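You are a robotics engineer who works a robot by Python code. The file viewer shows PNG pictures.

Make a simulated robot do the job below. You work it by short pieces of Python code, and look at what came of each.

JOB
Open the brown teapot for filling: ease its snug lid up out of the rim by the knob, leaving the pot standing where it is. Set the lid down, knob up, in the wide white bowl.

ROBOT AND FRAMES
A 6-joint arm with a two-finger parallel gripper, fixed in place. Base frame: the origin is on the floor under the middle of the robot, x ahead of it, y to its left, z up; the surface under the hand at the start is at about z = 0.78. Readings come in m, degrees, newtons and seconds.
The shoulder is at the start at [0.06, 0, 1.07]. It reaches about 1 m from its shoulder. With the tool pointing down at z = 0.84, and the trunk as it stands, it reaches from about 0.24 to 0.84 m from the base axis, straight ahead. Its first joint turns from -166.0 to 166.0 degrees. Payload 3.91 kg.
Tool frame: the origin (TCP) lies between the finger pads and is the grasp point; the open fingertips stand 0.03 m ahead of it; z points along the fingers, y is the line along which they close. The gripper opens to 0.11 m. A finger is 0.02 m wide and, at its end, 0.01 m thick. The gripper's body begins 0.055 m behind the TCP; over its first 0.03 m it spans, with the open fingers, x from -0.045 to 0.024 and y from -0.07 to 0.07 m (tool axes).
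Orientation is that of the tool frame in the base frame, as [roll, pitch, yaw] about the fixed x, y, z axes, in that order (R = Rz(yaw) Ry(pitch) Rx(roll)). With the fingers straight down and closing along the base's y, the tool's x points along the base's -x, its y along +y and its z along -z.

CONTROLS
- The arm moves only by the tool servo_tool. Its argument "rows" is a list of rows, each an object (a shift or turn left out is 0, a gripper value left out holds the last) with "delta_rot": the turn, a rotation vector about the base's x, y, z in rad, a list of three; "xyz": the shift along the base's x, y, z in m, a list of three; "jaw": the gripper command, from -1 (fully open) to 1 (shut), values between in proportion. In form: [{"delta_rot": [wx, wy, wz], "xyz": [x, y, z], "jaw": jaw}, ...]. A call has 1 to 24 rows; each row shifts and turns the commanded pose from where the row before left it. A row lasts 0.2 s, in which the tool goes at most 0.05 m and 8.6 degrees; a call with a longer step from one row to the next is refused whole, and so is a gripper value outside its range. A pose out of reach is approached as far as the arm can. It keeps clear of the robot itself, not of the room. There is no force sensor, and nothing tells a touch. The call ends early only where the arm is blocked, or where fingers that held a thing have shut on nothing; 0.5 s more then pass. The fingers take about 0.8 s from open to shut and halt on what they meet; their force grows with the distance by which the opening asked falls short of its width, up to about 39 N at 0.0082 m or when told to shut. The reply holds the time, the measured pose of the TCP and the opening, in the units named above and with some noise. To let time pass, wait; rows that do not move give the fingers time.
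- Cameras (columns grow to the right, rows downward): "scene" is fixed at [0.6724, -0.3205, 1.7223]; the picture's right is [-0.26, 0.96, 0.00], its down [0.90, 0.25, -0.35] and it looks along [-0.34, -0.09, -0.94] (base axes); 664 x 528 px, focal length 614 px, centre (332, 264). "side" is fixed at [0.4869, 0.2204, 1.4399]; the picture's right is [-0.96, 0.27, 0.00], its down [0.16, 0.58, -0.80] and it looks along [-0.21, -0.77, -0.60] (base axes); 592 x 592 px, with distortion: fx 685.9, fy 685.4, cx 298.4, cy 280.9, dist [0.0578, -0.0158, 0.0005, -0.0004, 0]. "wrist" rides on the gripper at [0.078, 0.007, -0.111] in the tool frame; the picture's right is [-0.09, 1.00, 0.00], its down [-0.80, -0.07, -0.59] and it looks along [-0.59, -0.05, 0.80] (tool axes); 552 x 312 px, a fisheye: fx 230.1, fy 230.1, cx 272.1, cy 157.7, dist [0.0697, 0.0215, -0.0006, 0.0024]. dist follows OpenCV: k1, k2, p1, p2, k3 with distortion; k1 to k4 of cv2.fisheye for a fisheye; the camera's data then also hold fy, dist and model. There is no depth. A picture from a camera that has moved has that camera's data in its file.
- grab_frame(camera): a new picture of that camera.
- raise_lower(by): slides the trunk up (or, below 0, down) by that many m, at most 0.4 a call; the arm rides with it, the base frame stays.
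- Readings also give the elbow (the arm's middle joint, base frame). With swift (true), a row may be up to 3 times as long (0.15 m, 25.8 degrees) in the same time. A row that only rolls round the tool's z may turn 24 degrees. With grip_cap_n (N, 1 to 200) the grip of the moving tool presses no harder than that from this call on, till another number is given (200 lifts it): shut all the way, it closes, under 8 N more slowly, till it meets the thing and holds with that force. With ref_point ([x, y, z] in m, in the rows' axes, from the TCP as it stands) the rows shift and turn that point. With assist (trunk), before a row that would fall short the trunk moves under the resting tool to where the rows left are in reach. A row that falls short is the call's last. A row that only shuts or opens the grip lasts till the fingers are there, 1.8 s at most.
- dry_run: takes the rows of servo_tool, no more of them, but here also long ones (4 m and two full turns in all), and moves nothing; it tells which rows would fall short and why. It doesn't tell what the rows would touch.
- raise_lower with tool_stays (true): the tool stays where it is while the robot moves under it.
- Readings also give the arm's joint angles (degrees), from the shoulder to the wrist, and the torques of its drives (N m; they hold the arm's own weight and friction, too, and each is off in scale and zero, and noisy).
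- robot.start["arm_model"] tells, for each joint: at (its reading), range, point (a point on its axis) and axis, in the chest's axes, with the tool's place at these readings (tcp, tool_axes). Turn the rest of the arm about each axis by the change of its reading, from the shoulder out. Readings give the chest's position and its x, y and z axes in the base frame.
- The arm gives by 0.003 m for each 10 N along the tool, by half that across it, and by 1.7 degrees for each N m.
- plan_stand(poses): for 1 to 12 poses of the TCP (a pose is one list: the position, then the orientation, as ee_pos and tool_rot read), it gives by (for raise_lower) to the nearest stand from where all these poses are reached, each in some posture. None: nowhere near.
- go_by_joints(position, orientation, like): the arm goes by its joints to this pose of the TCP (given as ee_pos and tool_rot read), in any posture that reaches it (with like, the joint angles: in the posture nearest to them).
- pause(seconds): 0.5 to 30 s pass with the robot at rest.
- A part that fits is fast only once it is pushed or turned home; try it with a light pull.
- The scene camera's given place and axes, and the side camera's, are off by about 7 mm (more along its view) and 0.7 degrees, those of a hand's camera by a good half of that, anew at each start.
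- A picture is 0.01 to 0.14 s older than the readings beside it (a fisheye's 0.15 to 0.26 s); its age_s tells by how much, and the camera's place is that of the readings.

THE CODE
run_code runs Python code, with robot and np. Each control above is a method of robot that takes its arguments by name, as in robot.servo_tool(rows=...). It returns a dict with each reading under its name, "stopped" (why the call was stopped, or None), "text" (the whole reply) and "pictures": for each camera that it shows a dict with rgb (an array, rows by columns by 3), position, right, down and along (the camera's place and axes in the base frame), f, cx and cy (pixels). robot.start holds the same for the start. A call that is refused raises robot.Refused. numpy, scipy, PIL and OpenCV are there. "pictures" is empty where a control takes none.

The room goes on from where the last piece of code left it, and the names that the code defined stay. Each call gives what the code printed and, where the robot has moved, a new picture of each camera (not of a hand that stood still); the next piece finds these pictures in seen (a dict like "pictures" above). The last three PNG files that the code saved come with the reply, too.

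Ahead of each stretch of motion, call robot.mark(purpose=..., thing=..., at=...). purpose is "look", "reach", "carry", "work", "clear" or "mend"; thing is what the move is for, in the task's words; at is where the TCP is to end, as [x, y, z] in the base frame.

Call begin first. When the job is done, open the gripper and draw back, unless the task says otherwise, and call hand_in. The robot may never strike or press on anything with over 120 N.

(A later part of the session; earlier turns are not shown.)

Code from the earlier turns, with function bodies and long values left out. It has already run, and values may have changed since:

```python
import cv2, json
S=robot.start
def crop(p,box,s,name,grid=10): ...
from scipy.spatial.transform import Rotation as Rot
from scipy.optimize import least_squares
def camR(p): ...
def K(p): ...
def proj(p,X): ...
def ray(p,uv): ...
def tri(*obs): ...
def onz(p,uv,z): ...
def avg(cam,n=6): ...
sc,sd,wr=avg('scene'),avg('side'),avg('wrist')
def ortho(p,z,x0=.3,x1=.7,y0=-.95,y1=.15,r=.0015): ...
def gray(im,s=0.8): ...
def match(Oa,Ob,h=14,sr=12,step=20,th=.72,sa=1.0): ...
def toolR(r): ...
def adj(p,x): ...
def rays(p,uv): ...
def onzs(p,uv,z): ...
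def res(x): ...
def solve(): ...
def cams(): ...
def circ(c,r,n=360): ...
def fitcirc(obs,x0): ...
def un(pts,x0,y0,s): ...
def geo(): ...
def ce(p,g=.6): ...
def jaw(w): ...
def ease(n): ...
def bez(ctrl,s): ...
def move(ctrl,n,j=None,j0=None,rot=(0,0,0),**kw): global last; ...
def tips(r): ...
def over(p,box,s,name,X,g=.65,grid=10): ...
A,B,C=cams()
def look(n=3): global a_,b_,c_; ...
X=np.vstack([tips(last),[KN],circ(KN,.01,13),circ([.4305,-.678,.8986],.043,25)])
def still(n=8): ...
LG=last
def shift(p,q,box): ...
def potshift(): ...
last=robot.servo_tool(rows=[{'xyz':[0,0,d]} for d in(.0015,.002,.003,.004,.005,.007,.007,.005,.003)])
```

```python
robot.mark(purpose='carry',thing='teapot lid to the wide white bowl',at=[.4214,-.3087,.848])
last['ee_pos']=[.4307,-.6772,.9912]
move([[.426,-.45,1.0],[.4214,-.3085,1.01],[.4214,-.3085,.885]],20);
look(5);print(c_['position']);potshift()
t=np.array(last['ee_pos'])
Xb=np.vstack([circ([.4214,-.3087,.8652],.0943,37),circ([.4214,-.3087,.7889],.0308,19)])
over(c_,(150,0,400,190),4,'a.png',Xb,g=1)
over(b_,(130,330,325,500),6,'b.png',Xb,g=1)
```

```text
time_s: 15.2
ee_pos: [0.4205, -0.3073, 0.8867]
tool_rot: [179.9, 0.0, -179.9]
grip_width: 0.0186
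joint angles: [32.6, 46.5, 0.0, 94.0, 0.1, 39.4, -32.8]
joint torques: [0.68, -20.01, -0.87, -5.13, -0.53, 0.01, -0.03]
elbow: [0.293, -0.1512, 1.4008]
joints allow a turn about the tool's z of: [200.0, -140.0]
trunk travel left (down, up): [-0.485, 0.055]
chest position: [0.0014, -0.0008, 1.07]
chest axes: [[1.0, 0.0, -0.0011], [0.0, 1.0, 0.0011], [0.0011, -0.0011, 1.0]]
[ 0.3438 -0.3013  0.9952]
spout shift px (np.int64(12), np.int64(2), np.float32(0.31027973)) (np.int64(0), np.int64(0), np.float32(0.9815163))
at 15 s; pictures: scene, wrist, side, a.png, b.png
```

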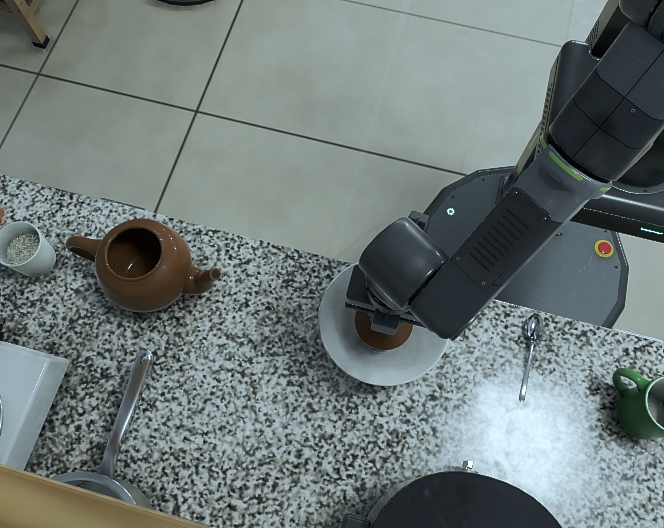

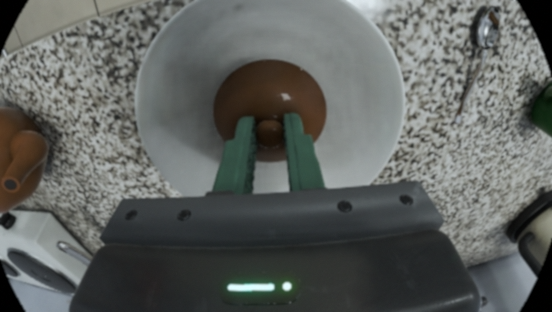

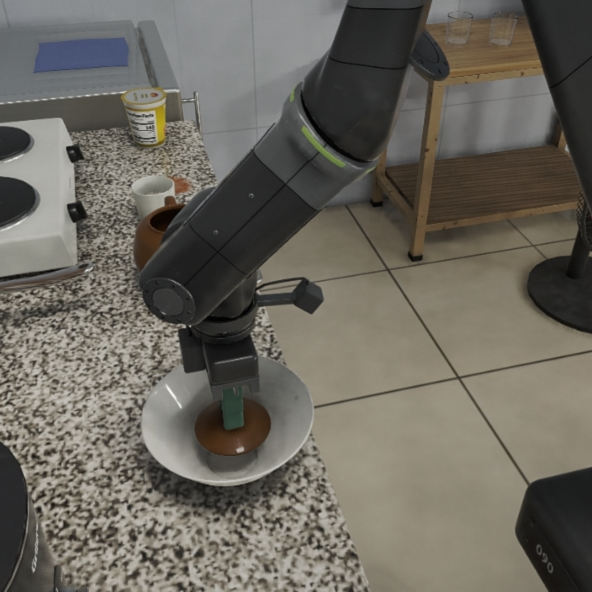

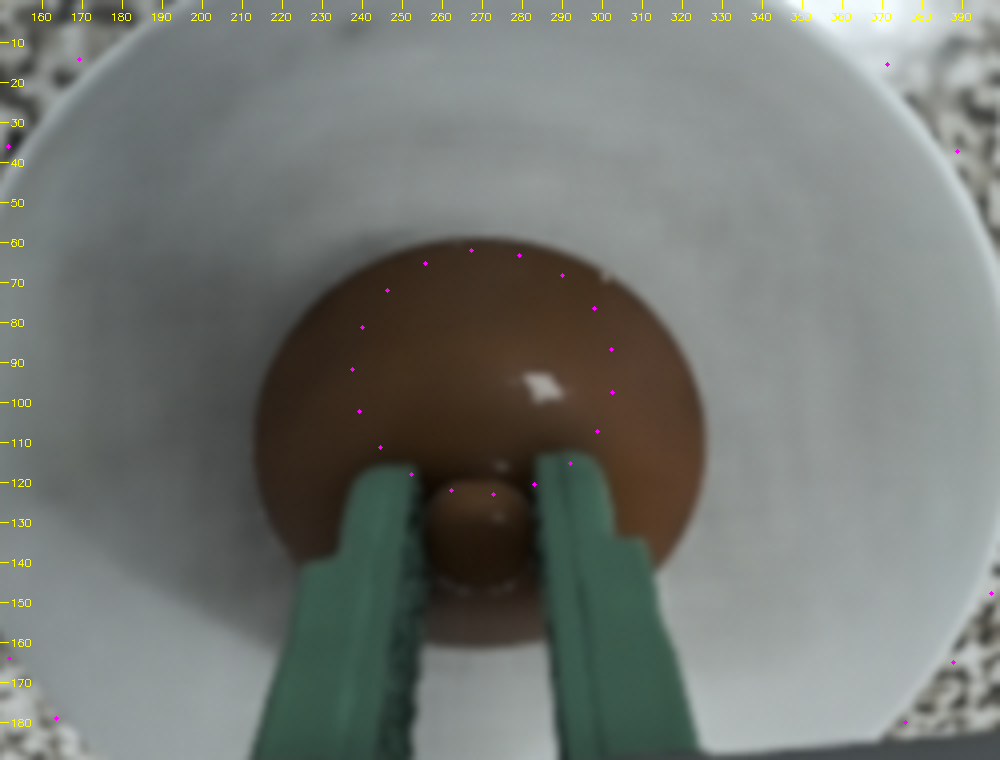

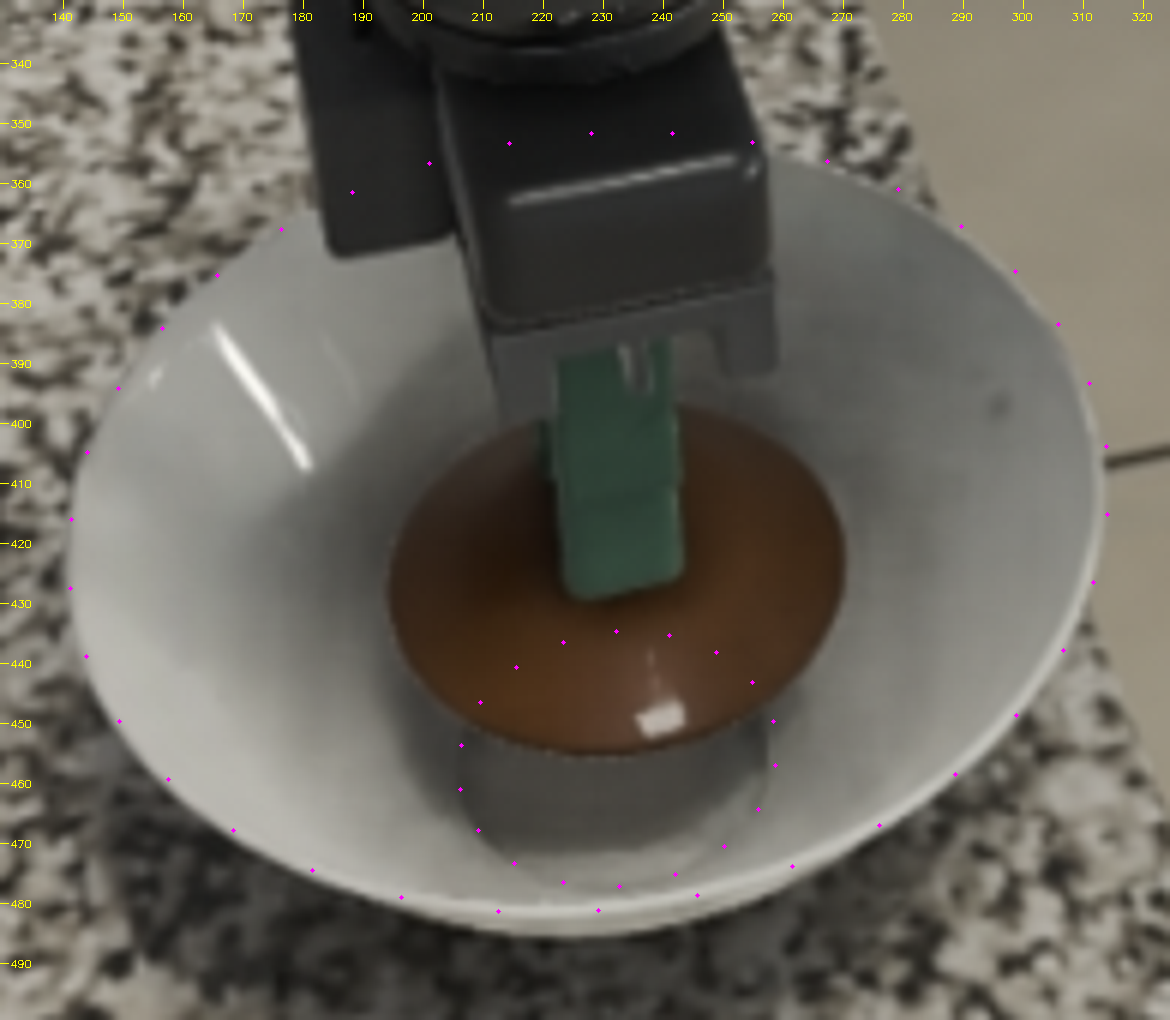

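```python
H=(a_,b_,c_);LH=last
def brownedge(p,box):
    x0,y0,x1,y1=box;s=4
    im=cv2.resize(p['rgb'][y0:y1,x0:x1],None,fx=s,fy=s,interpolation=cv2.INTER_CUBIC).astype(float)
    m=((im[...,0]-im[...,2])/(im.sum(2)+1)>.1).astype(np.uint8);return m
crop(ce(a_),(340,285,425,365),11,'a.png')
lB=un([(388,590),(600,757),(846,560),(770,433),(450,470),(440,700),(780,692),(690,405),(520,425)],130,330,6)
for z in(.836,.838,.84,.842):
    q=onzs(b_,lB,z)[:,:2];f=least_squares(lambda x:np.linalg.norm(q-x[:2],axis=1)-x[2],[.42,-.31,.04]);print(z,f.x)
# forward kinematics as a second height estimate
am=S['arm_model']
def fk(r):
    p=np.array(am['tcp'])
    for i in range(6,-1,-1):
        ax=np.array(am['axis'][i]);o=np.array(am['point'][i])
        p=o+Rot.from_rotvec(ax*np.radians(r['joint angles'][i]-am['at'][i])).apply(p-o)
    return np.array(r['chest position'])+np.array(r['chest axes']).T@p
print(fk(S),fk(LG),fk(last))
g=sd['rgb'].astype(float).mean(2);crop(np.dstack([np.clip((g-160)*7,0,255).astype(np.uint8)]*3),(190,415,280,495),11,'b.png')
g=sc['rgb'].astype(float).mean(2);crop(np.dstack([np.clip((g-150)*6,0,255).astype(np.uint8)]*3),(345,298,415,368),12,'c.png')
```

```text
0.836 [ 0.4176 -0.3128  0.0432]
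0.838 [ 0.4178 -0.311   0.0431]
0.84 [ 0.418  -0.3092  0.0429]
0.842 [ 0.4182 -0.3074  0.0428]
[ 0.3339 -0.3973  1.0428] [ 0.4296 -0.6742  0.9449] [ 0.4202 -0.3064  0.8875]
at 15 s; pictures: a.png, b.png, c.png
```

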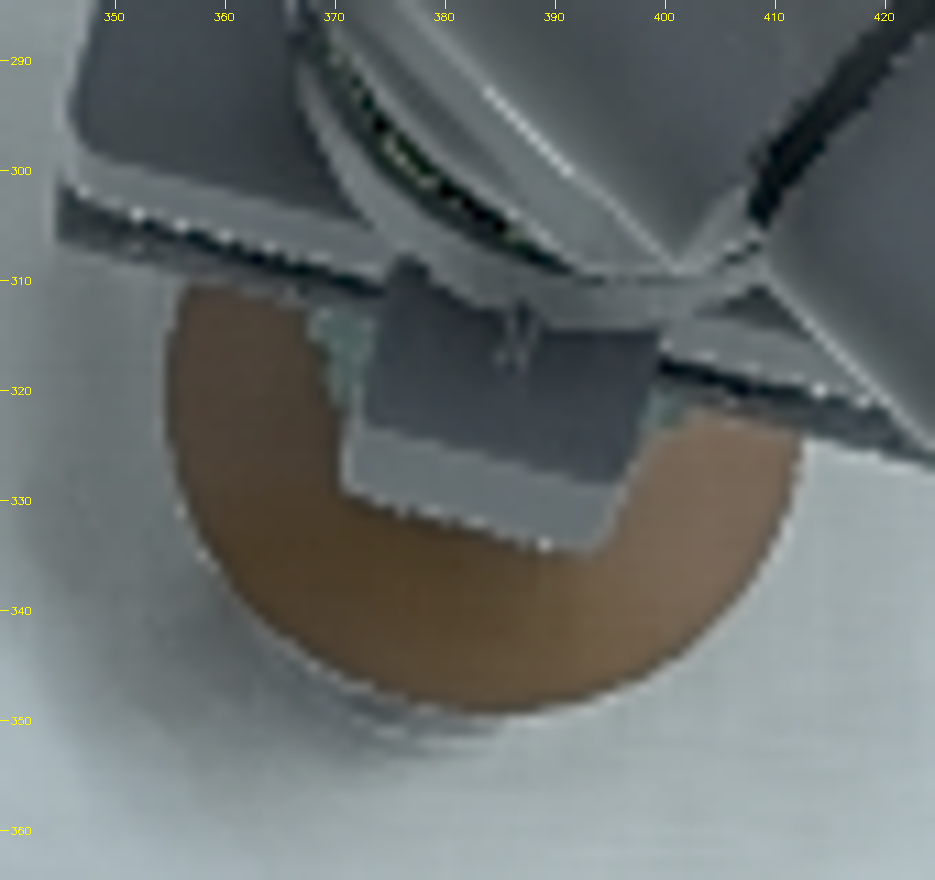

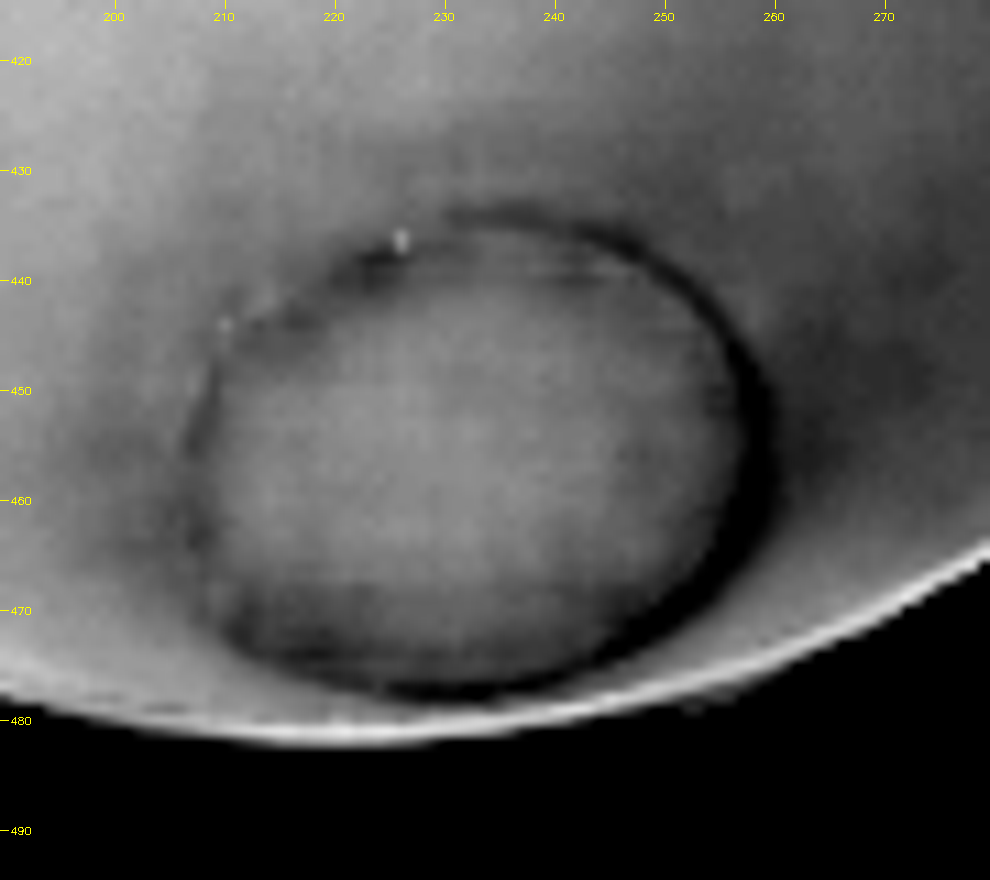

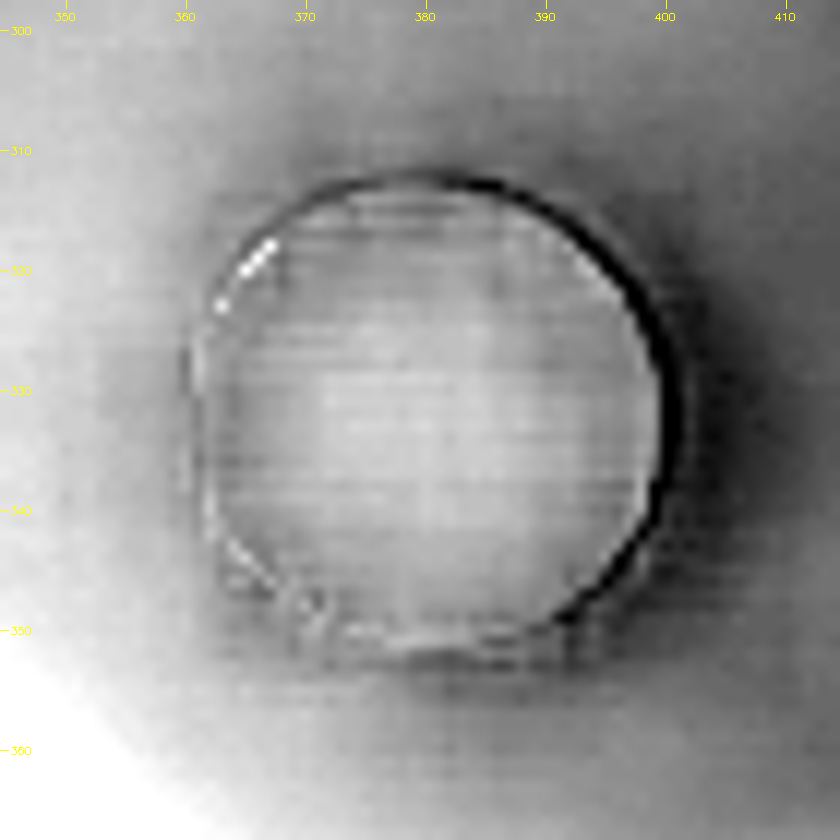

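```python
lA=un([(165,380),(180,292),(480,713),(803,440),(250,610),(700,635),(770,550),(350,682),(192,520)],340,285,11)
print(fitcirc([(a_,lA),(b_,lB)],[.42,-.31,.84,.043]))
bA=un([(420,178),(672,410),(195,400),(440,652),(600,245),(620,570),(260,255),(255,570)],345,298,12)
bB=un([(500,214),(762,440),(200,420),(450,692),(680,280),(680,600),(240,650),(370,260)],190,415,11)
print(fitcirc([(A,bA),(B,bB)],[.42,-.31,.79,.03]))
```

```text
(array([ 0.418 , -0.309 ,  0.8403,  0.0428]), np.float64(0.0007671437234859912))
(array([ 0.4219, -0.3083,  0.7885,  0.0309]), np.float64(0.002001805862337766))
at 15 s; pictures: none, as the robot has not moved
```

```python
robot.mark(purpose='carry',thing='teapot lid into the wide white bowl',at=[.424,-.307,.846])
dz=[.003,.006,.008,.008,.006,.004,.002,.0015,.001,.0005]
fx=[.15,.3,.3,.25]+[0]*6
last=robot.servo_tool(rows=[{'xyz':[.0035*f,.0004*f,-d]} for d,f in zip(dz,fx)]);print(last['text'],fk(last))
look(5);print(c_['position'])
crop(ce(c_),(185,30,355,180),6,'a.png')
over(b_,(130,350,325,500),6,'b.png',Xb,g=.8)
```

```text
time_s: 17.4
ee_pos: [0.4241, -0.3086, 0.8502]
tool_rot: [179.9, 0.2, -179.9]
grip_width: 0.0186
joint angles: [32.4, 51.2, 0.0, 93.4, 0.3, 35.3, -32.8]
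joint torques: [-0.47, -14.82, -1.1, -3.14, -0.09, -0.63, 0.06]
elbow: [0.3165, -0.1646, 1.3799]
joints allow a turn about the tool's z of: [200.0, -140.0]
trunk travel left (down, up): [-0.485, 0.055]
chest position: [0.0008, -0.0001, 1.07]
chest axes: [[1.0, -0.0001, -0.0003], [0.0001, 1.0, 0.0007], [0.0003, -0.0007, 1.0]] [ 0.424  -0.3061  0.8512]
[ 0.3464 -0.301   0.9607]
at 17 s; pictures: scene, wrist, side, a.png, b.png
```

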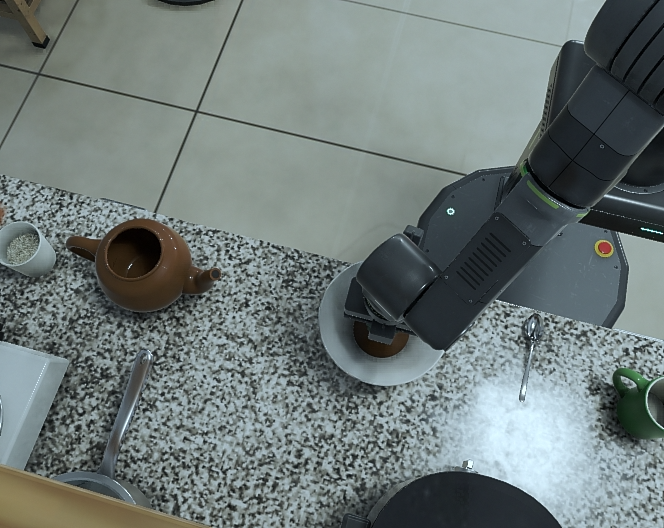

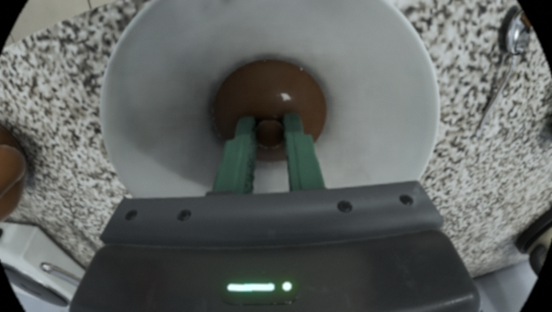

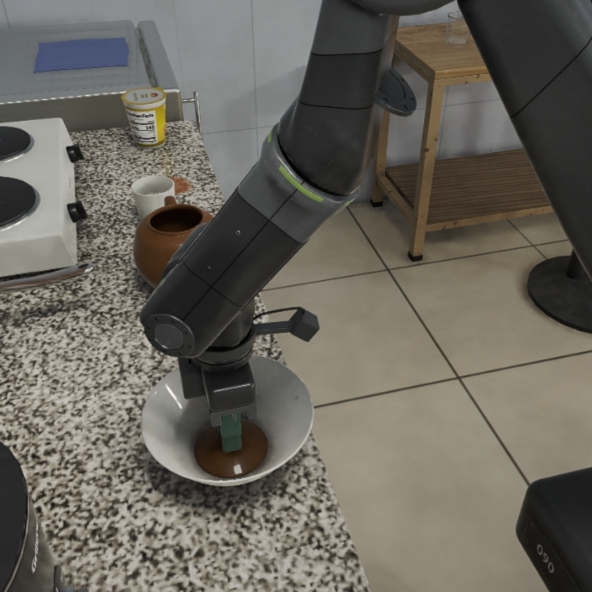

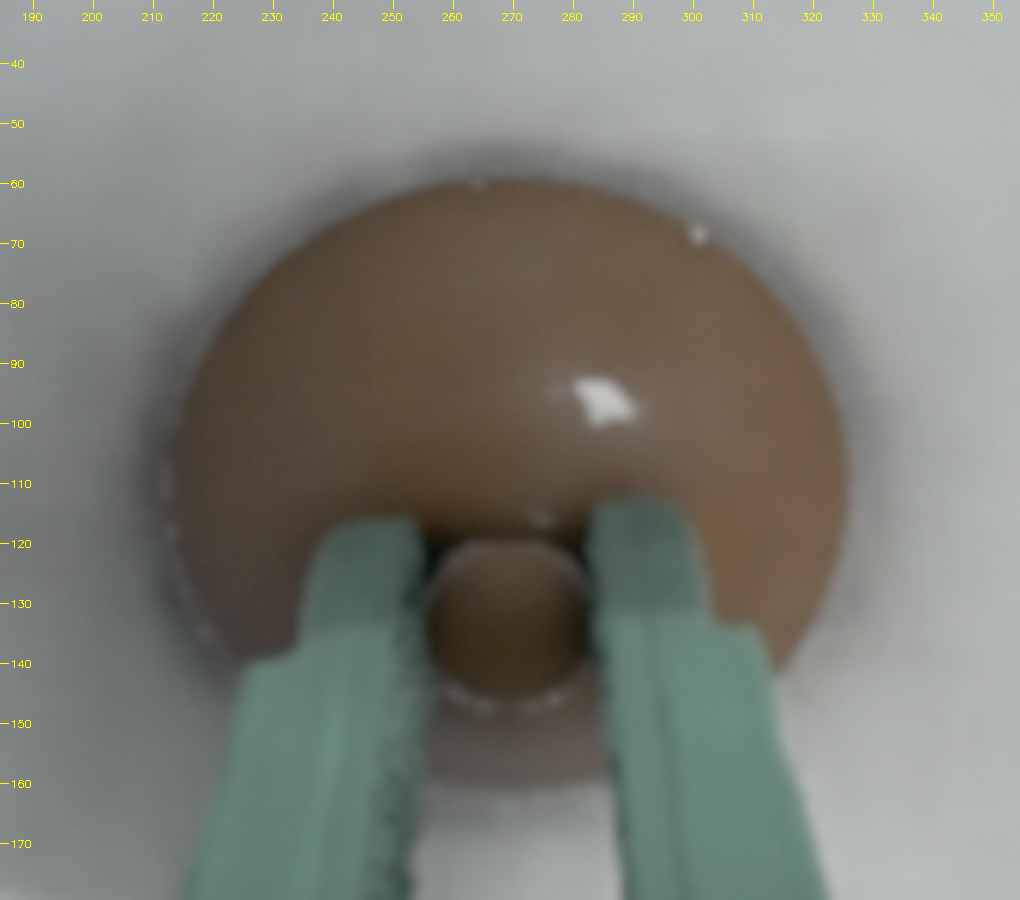

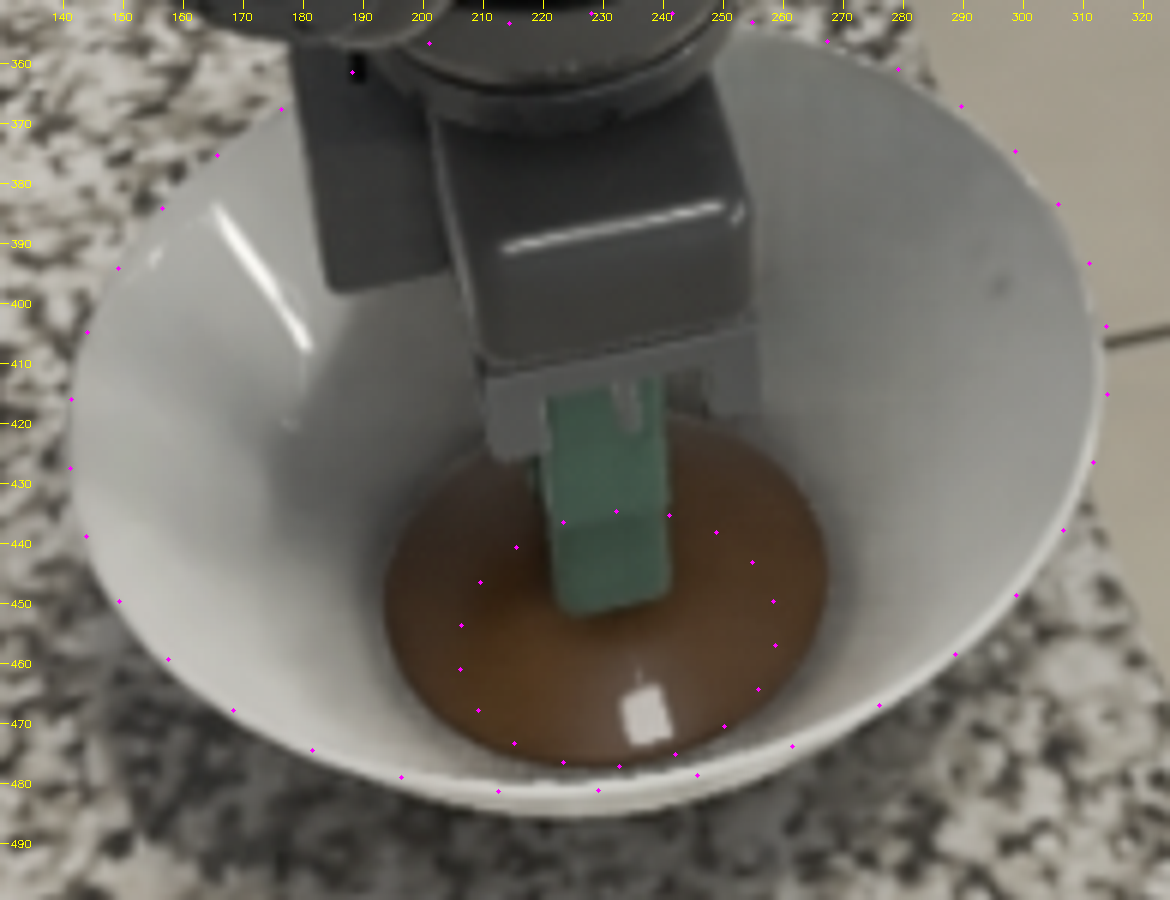

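```python
robot.mark(purpose='clear',thing='teapot lid in the white bowl',at=[.41,-.308,1.01])
rows=[{'xyz':[0,0,.002],'jaw':jaw(.045)},{'jaw':jaw(.045)},{},{}]
rows+=[{'xyz':[dx,0,dz],'jaw':jaw(w)} for dx,dz,w in[(0,.006,.045),(0,.015,.045),(0,.026,.055),(-.002,.034,.075),(-.004,.034,.095),(-.004,.026,.11),(-.003,.015,.11),(-.001,.005,.11)]]
last=robot.servo_tool(rows=rows);print(last['text'])
look(5);potshift()
crop(ce(c_,.8),(170,10,370,170),5,'a.png')
over(b_,(130,340,325,500),6,'b.png',Xb[:37],g=.8)
```

```text
time_s: 21.0
ee_pos: [0.4103, -0.3075, 1.0062]
tool_rot: [179.8, 0.1, -179.9]
grip_width: 0.1098
joint angles: [33.3, 33.0, 0.0, 91.4, 0.3, 55.6, -33.6]
joint torques: [0.5, -16.8, -1.13, -7.01, -0.69, 0.04, -0.03]
elbow: [0.2194, -0.1062, 1.455]
joints allow a turn about the tool's z of: [200.0, -140.0]
trunk travel left (down, up): [-0.485, 0.055]
chest position: [0.0013, -0.0003, 1.0698]
chest axes: [[1.0, 0.0, -0.0008], [0.0, 1.0, 0.0009], [0.0008, -0.0009, 1.0]]
spout shift px (np.int64(-3), np.int64(15), np.float32(0.54528975)) (np.int64(0), np.int64(0), np.float32(0.9817608))
at 21 s; pictures: scene, wrist, side, a.png, b.png
```

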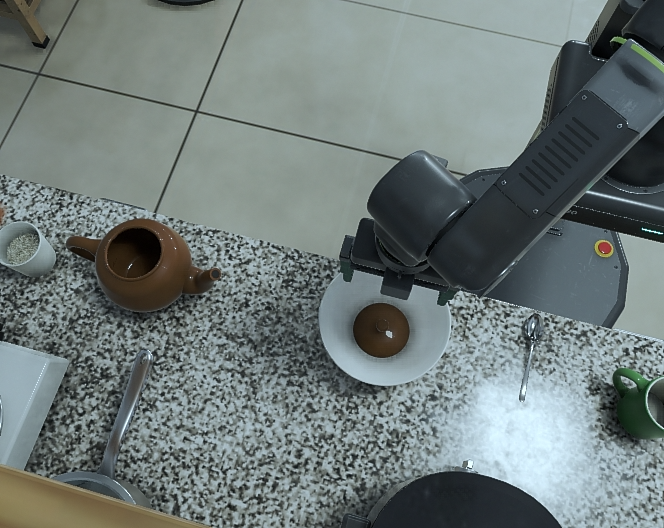

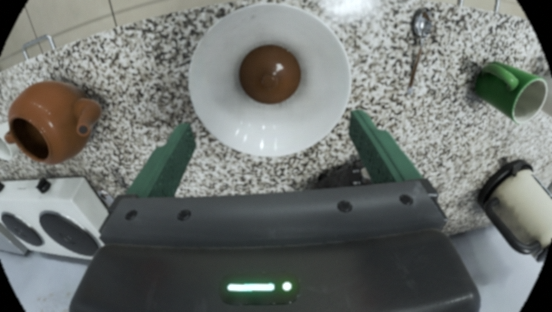

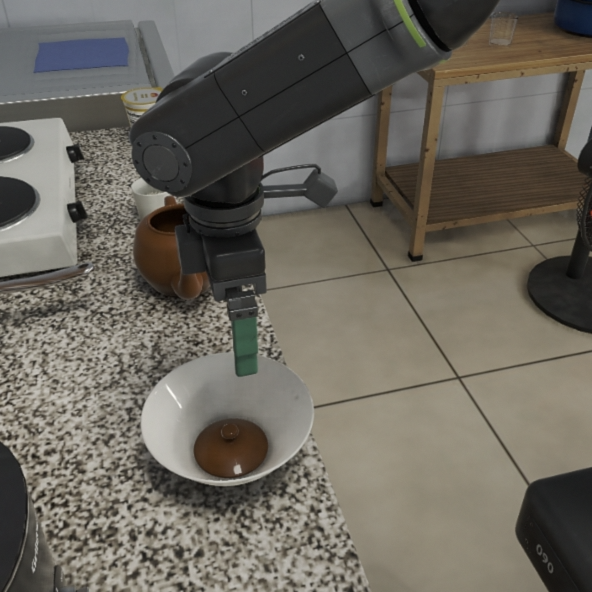

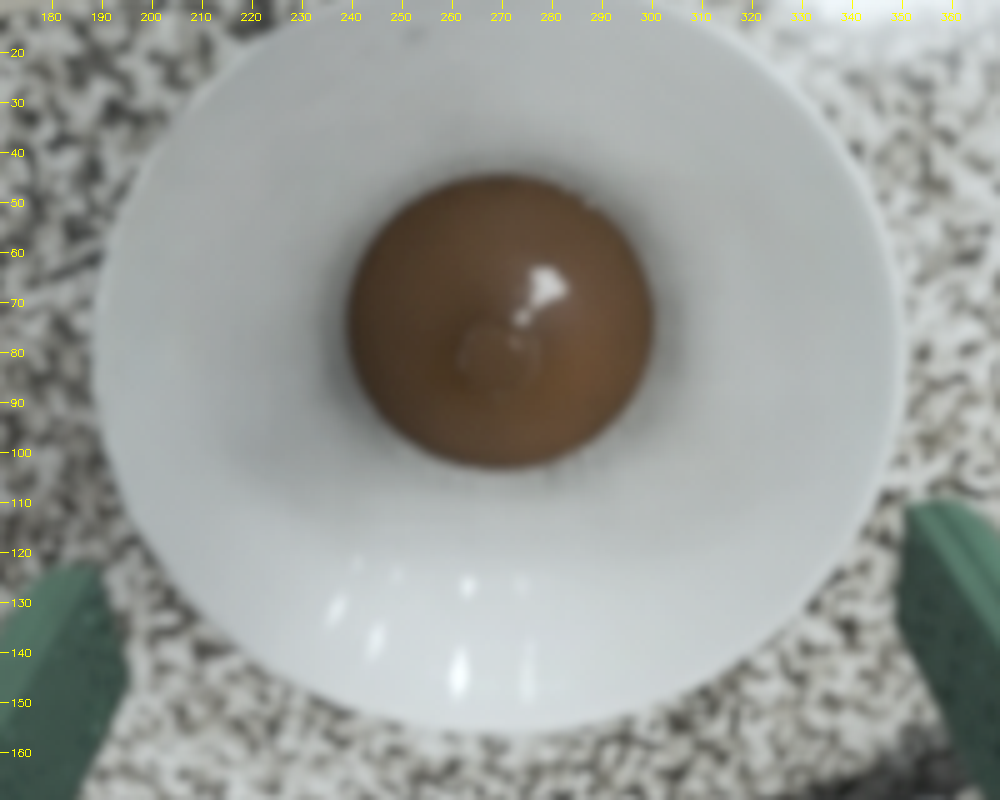

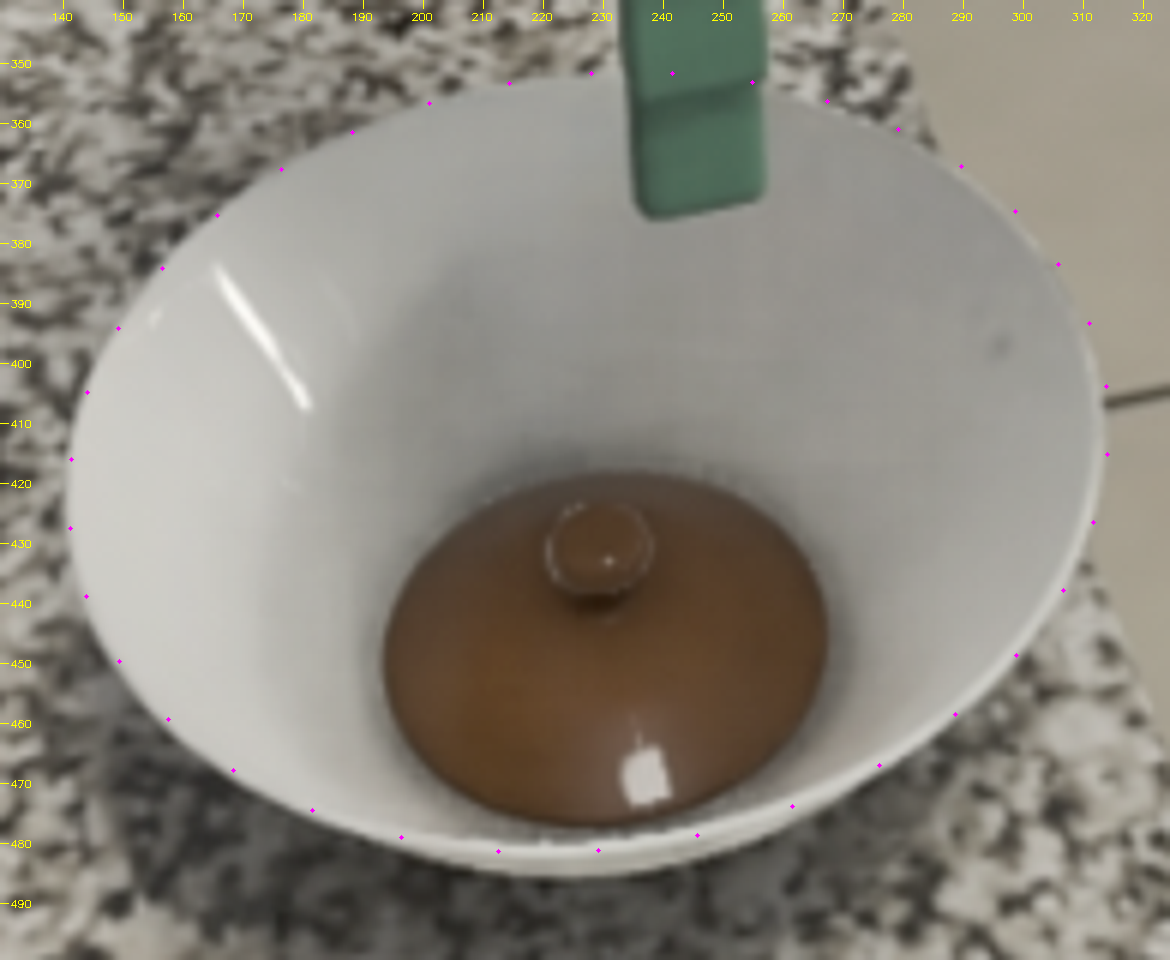

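Request:
hand_in()

```text
Handed in.
```

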